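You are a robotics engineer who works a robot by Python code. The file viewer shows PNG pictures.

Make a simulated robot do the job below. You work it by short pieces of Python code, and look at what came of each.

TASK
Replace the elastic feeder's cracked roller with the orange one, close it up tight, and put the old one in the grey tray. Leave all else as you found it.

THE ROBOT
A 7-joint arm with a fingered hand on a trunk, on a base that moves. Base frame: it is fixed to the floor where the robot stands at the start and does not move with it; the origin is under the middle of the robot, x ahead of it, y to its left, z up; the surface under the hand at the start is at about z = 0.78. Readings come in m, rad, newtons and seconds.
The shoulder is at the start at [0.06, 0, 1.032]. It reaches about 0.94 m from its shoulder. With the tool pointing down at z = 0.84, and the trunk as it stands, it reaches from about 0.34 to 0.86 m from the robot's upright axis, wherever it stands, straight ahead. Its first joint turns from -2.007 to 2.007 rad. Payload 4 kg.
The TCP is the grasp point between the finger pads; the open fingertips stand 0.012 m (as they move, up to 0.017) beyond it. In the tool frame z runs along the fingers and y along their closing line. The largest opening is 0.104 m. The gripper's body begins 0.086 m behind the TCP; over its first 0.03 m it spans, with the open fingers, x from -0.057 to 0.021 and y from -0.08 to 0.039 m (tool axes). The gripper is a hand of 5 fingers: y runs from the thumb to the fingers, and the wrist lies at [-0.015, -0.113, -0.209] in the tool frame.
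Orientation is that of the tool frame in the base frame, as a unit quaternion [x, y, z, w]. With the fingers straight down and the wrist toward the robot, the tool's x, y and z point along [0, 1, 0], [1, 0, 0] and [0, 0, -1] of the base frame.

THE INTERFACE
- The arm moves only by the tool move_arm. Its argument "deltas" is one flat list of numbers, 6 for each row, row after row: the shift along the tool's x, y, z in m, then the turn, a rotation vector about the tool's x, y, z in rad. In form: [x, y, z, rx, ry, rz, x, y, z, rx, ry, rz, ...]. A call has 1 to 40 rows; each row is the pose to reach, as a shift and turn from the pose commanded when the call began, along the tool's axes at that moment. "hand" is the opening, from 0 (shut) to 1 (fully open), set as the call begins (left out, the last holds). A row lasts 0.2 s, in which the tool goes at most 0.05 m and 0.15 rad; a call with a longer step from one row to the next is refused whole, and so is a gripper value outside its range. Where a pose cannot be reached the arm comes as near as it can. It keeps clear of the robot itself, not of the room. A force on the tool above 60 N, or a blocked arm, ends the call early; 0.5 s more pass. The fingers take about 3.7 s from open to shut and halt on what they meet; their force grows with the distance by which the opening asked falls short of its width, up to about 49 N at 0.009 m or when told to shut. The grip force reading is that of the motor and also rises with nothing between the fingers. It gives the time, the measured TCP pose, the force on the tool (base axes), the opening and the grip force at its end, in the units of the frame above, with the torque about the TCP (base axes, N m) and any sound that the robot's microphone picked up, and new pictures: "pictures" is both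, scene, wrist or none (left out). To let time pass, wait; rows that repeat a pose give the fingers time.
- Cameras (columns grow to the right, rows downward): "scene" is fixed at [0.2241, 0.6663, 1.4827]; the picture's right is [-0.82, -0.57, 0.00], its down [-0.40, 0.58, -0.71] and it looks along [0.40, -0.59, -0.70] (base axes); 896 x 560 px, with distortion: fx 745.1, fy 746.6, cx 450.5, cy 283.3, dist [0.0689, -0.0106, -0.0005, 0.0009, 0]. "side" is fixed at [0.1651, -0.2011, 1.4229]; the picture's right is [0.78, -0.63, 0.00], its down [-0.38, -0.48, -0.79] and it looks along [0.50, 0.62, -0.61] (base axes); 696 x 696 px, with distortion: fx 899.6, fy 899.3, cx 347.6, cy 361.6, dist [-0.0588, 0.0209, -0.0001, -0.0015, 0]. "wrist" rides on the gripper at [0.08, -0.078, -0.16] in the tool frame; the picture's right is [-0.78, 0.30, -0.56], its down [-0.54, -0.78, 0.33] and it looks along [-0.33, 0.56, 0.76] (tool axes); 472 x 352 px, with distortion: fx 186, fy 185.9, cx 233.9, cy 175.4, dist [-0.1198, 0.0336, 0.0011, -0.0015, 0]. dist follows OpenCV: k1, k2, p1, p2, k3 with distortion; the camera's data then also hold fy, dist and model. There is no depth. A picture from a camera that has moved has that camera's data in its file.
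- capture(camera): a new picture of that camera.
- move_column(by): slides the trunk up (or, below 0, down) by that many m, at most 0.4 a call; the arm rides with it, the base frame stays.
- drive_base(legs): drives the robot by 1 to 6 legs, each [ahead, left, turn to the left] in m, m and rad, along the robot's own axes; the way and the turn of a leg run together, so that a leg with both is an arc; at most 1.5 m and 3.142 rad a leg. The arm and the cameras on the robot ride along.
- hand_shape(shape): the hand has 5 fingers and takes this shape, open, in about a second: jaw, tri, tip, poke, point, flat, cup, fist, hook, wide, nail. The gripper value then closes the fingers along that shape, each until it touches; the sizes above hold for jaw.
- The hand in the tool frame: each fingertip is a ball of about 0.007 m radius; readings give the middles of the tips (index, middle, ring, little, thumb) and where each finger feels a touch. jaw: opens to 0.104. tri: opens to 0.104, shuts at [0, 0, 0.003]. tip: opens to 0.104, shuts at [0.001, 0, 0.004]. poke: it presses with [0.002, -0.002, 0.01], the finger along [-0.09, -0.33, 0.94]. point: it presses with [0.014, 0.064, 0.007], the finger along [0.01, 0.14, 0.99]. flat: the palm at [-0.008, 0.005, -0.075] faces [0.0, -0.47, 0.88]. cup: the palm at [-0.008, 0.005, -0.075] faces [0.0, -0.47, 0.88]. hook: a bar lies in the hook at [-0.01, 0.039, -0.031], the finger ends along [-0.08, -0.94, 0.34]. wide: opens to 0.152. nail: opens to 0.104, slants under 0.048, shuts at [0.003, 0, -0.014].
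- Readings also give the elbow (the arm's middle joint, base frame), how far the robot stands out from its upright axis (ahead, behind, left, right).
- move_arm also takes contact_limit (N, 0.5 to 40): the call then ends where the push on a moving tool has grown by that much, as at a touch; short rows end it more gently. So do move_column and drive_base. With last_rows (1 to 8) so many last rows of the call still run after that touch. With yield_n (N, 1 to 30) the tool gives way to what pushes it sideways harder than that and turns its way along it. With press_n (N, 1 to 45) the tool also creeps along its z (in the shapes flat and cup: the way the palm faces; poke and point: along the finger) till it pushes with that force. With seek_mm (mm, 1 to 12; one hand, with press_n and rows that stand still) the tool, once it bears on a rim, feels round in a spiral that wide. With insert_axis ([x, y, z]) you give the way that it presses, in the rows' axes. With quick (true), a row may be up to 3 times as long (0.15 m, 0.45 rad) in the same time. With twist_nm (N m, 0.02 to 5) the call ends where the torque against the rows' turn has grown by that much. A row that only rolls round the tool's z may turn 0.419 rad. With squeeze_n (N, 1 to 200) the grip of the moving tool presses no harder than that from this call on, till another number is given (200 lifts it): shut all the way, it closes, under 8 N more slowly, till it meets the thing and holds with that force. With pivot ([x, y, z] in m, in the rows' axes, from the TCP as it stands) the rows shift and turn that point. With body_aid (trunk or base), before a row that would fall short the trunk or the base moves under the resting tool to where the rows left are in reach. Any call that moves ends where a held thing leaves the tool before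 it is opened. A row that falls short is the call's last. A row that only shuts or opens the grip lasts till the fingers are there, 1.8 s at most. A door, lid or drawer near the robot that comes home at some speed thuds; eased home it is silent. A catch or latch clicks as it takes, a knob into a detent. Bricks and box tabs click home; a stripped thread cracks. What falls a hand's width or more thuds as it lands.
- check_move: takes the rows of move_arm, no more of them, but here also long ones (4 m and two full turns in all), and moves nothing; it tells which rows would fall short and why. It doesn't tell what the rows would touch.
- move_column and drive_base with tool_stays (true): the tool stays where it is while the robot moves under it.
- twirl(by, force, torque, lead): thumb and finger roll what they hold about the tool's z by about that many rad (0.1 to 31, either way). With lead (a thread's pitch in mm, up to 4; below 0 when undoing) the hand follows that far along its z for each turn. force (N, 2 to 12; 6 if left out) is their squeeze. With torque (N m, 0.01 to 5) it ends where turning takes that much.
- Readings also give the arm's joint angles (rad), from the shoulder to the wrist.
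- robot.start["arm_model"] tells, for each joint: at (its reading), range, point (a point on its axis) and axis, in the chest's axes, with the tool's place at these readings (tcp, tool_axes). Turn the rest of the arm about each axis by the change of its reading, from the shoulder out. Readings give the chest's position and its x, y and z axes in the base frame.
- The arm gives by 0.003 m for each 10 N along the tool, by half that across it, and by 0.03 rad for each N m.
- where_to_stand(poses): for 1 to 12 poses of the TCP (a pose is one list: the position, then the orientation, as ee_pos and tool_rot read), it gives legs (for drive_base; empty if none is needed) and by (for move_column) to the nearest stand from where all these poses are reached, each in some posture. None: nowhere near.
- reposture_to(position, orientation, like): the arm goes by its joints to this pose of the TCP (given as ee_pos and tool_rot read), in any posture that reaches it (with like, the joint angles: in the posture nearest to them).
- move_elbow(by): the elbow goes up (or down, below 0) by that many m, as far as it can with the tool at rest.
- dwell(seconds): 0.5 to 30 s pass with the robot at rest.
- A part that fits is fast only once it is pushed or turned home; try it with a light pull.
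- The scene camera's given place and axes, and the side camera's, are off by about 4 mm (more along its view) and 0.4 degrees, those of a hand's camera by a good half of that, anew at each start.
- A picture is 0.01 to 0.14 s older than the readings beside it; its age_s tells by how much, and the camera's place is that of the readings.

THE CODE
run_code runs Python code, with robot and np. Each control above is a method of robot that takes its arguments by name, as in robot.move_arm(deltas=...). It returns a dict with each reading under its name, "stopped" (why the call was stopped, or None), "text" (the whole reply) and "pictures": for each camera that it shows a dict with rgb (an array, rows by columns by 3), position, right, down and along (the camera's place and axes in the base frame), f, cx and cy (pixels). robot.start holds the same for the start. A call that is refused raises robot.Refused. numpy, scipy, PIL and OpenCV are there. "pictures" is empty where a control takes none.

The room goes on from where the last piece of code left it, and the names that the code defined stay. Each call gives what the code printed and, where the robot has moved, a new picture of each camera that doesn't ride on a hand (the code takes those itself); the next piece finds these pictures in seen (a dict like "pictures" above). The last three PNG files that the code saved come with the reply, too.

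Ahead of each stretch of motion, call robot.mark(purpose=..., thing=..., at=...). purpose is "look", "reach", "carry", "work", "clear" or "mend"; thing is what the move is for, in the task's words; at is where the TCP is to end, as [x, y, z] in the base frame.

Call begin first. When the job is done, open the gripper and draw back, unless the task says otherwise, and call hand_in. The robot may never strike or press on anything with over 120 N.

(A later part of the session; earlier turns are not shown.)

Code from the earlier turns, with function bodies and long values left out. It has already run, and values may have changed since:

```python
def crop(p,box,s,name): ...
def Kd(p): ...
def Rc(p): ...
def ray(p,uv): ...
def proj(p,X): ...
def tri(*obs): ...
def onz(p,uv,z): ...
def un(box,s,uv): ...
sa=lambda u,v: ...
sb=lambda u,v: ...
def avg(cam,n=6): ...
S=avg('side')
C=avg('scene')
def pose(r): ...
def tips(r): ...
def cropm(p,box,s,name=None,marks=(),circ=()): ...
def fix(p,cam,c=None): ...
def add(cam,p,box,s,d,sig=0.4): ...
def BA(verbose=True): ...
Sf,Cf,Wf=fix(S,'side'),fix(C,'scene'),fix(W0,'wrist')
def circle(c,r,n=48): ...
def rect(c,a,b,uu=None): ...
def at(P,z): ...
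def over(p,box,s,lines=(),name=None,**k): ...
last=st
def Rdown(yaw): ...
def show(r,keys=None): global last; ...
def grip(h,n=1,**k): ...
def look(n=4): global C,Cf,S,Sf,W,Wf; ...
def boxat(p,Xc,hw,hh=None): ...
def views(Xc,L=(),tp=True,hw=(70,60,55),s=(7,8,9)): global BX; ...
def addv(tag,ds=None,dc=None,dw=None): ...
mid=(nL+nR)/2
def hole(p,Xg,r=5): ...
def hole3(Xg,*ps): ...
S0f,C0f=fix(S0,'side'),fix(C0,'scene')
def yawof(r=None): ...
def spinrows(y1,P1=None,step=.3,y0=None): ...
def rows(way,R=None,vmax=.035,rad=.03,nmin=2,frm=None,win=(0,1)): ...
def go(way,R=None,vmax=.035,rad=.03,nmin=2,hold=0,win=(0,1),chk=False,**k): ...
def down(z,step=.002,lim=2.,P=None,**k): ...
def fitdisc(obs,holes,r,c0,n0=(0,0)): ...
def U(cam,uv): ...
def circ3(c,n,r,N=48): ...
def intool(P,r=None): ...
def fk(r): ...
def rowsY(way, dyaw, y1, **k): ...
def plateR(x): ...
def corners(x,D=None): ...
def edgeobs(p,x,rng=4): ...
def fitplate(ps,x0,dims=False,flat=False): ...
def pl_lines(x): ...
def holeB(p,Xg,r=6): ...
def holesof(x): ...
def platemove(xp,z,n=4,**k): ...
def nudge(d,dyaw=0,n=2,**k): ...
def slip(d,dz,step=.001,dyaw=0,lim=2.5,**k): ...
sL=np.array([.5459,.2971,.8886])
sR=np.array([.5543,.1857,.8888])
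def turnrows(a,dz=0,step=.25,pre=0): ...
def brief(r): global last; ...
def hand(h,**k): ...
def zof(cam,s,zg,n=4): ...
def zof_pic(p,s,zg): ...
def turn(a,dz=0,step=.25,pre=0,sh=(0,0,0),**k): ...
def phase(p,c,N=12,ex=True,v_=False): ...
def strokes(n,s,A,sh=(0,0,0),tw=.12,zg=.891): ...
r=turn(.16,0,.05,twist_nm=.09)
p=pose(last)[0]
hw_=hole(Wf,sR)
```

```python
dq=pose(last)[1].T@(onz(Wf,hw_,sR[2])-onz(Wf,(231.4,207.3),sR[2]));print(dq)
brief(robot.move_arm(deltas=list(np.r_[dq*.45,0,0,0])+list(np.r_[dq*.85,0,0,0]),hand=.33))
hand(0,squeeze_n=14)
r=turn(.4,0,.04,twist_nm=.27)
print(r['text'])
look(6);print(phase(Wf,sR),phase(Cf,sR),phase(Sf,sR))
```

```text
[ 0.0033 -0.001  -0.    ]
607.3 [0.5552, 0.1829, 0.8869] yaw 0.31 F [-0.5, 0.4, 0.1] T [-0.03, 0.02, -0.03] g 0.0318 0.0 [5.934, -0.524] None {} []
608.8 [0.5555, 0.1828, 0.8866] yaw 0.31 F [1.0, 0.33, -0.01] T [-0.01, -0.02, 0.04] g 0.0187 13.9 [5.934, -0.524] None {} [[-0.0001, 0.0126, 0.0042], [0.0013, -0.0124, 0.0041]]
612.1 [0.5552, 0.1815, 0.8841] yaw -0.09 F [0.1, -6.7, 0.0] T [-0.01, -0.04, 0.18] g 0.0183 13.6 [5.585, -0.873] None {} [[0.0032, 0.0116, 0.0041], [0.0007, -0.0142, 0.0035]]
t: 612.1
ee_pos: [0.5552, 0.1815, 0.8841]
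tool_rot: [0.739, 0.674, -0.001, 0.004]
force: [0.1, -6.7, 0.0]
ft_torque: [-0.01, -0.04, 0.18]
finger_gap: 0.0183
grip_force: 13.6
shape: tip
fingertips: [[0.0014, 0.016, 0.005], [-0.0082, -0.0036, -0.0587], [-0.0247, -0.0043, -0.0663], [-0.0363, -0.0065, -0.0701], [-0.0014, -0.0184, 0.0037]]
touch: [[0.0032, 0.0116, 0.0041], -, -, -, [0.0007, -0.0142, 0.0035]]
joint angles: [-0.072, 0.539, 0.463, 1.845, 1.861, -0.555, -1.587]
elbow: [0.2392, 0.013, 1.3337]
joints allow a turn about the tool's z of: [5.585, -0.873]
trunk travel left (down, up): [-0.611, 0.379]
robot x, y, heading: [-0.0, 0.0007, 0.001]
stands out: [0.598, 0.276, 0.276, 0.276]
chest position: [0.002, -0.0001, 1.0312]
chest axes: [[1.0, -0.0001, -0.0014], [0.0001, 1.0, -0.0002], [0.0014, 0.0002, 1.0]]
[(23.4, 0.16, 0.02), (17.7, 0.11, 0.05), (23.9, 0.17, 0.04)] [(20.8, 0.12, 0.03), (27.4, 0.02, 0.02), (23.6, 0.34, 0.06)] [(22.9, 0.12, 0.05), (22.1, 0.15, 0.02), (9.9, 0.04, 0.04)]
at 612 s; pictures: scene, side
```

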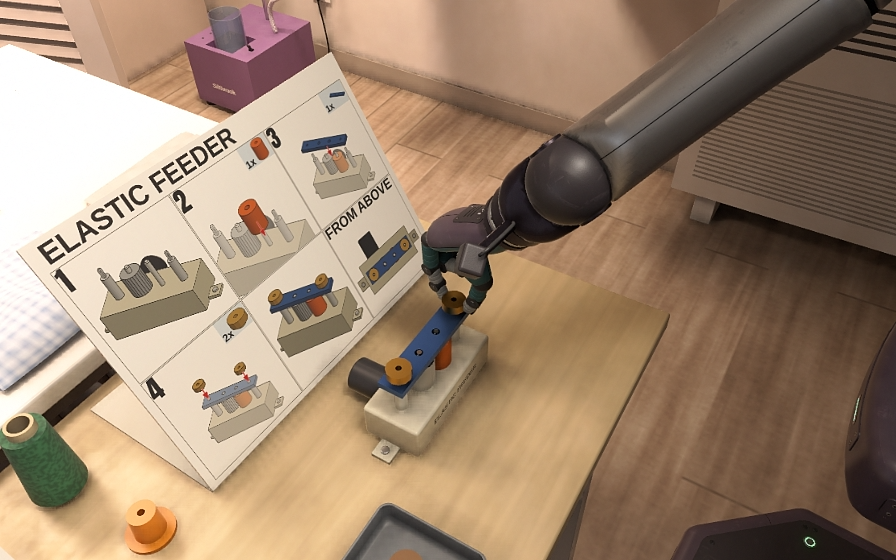

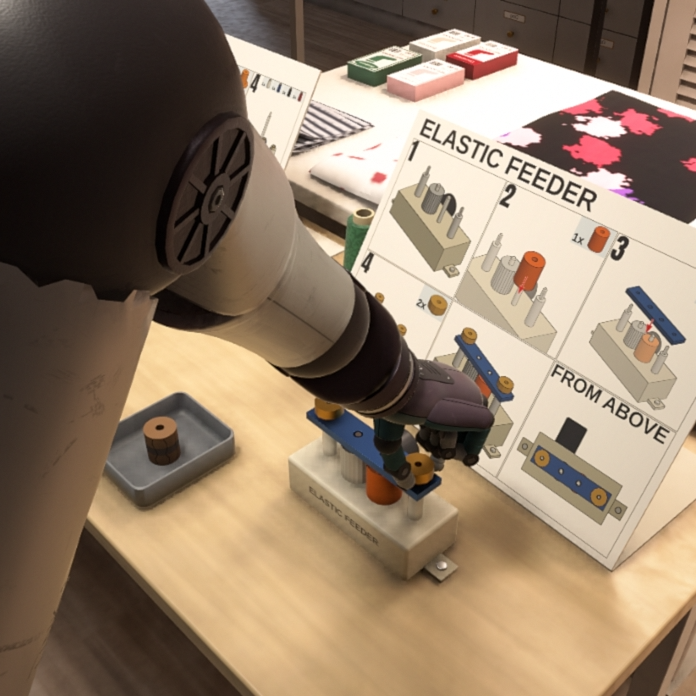

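```python
home=np.array([.45,.26,1.0])
robot.mark(purpose='clear',thing='elastic feeder',at=home.tolist())
hand(.45)
p=pose(last)[0]
go([at(p,.96),home],Rdown(0),rad=.05,nmin=10,chk=True,hand=1.0)
look(8)
print(hole3(sL,Sf,Cf),hole3(sL,S0f,C0f))
print(zof_pic(Sf,sL,.8886),zof_pic(S0f,sL,.8886),zof_pic(Sf,sR,.8886),zof_pic(S0f,sR,.8886))
print(fitplate([Sf,Cf],np.r_[at(mid,.8695),0,0,0]))
crop(S,(270,370,490,600),5,'a.png');crop(C,(330,270,600,480),4,'b.png');crop(W,(0,0,472,352),2,'c.png')
```

```text
614.1 [0.5552, 0.1819, 0.8842] yaw -0.09 F [0.06, -1.51, 0.15] T [-0.02, 0.01, 0.0] g 0.0478 0.1 [5.585, -0.873] None {} []
{'stopped': None, 't': 616.6, 'ee_pos': [0.4493, 0.2613, 1.0005], 'tool_rot': [0.707, 0.707, 0.004, -0.001], 'force': [0.4, -0.4, -0.4], 'ft_torque': [-0.02, 0.0, 0.03], 'finger_gap': 0.0996, 'grip_force': 0.1, 'shape': 'tip', 'fingertips': [[0.0001, 0.0581, 0.0022], [-0.0084, -0.0041, -0.0474], [-0.0247, -0.0076, -0.0546], [-0.0364, -0.008, -0.0614], [-0.0003, -0.0597, 0.0015]], 'joint angles': [-0.054, 0.223, 0.761, 1.895, 2.246, -0.777, -1.806], "joints allow a turn about the tool's z of": [2.443, -1.047]}
(array([0.5459, 0.2971, 0.8884]), array([0., 0.])) (array([0.546 , 0.2971, 0.8885]), array([0., 0.]))
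(np.float64(0.8884), np.float64(0.03)) (np.float64(0.88845), np.float64(0.05)) (np.float64(0.8887), np.float64(0.04)) (np.float64(0.8887), np.float64(0.03))
(array([ 0.5502,  0.242 ,  0.8694, -0.0038,  0.0131, -0.012 ]), [124, 108], np.float64(0.0672775909882415))
at 617 s; pictures: scene, side, a.png, b.png, c.png
```

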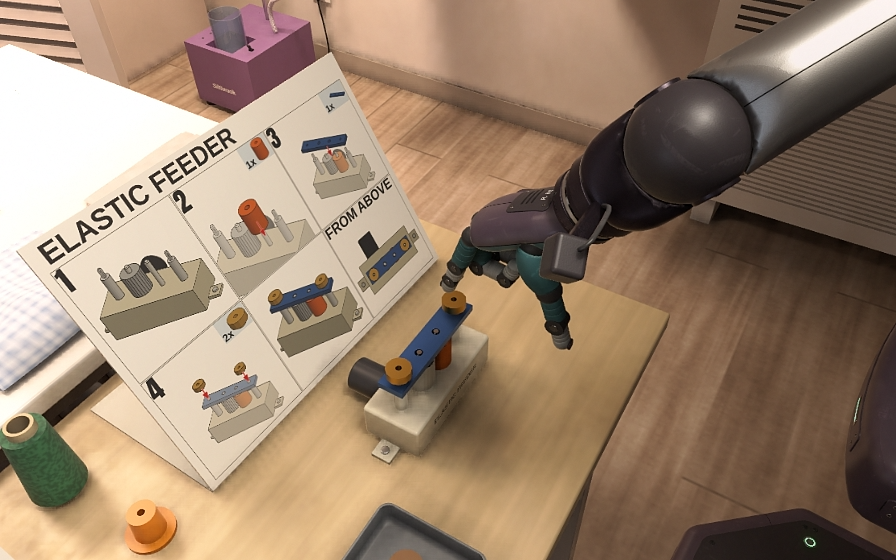

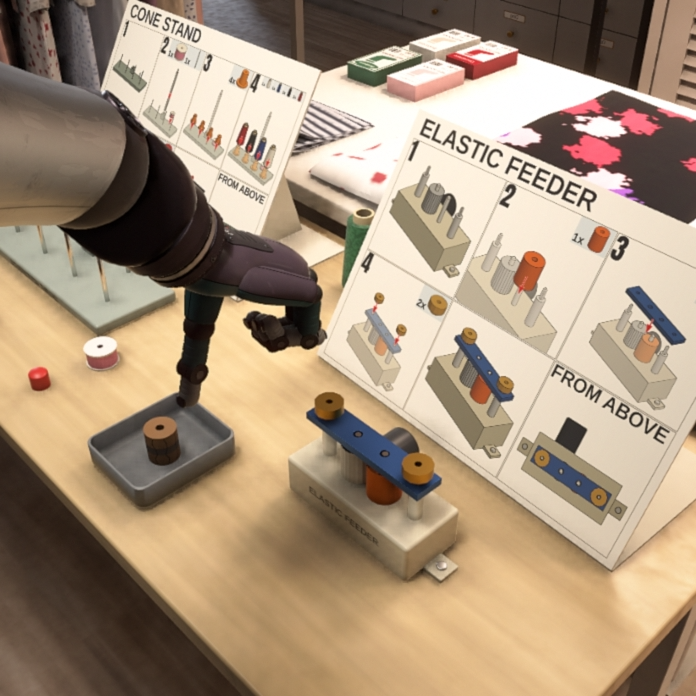

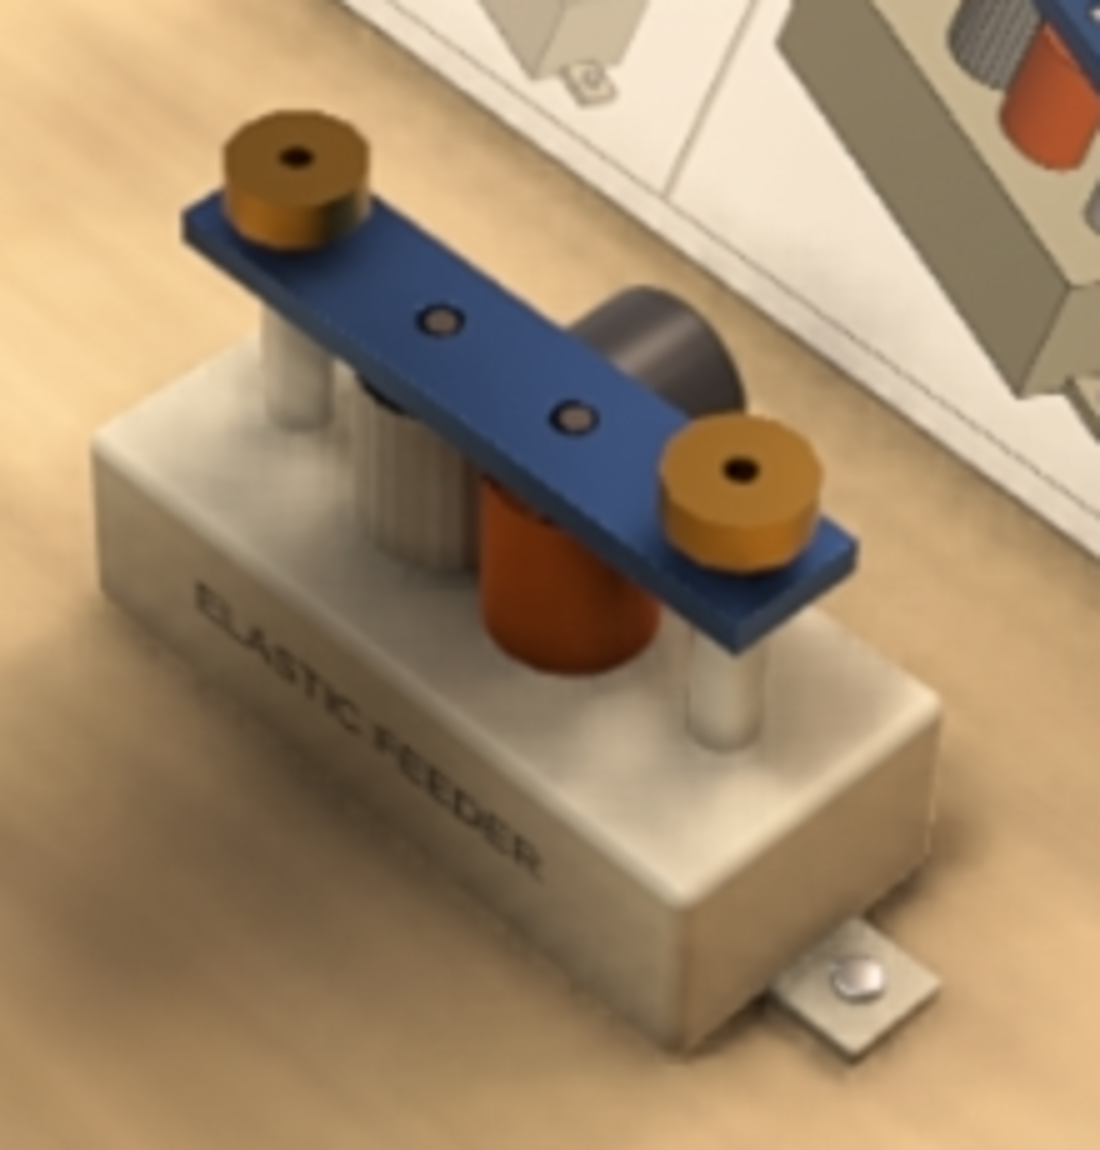

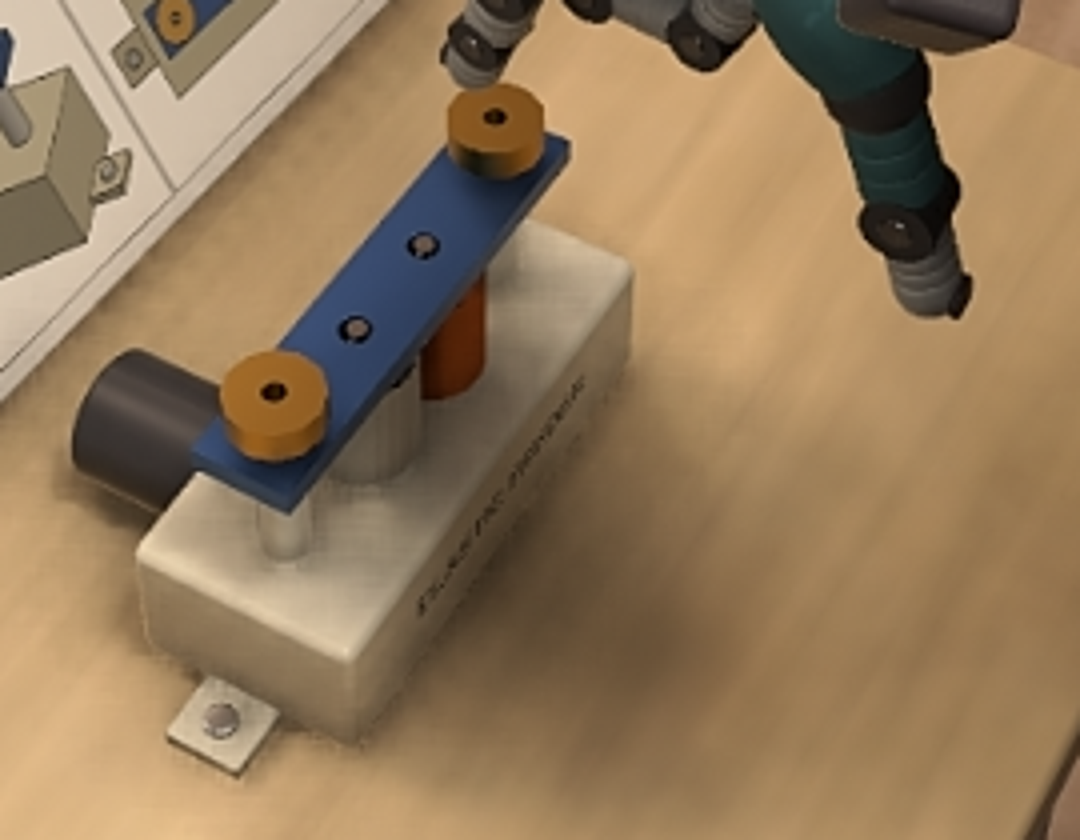

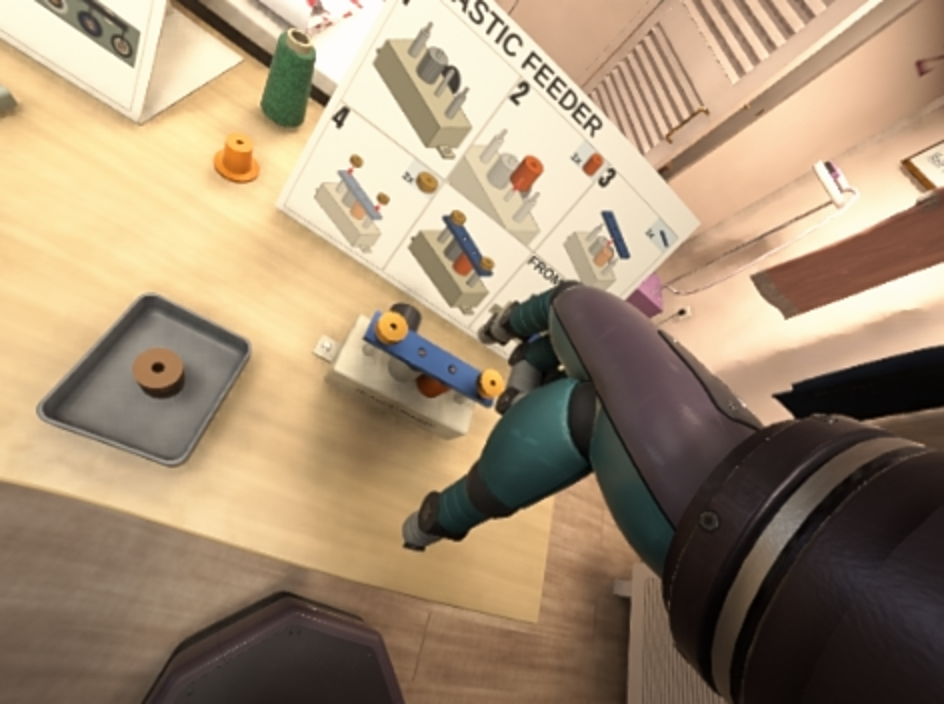

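Request:
hand_in()

```text
Handed in.
```

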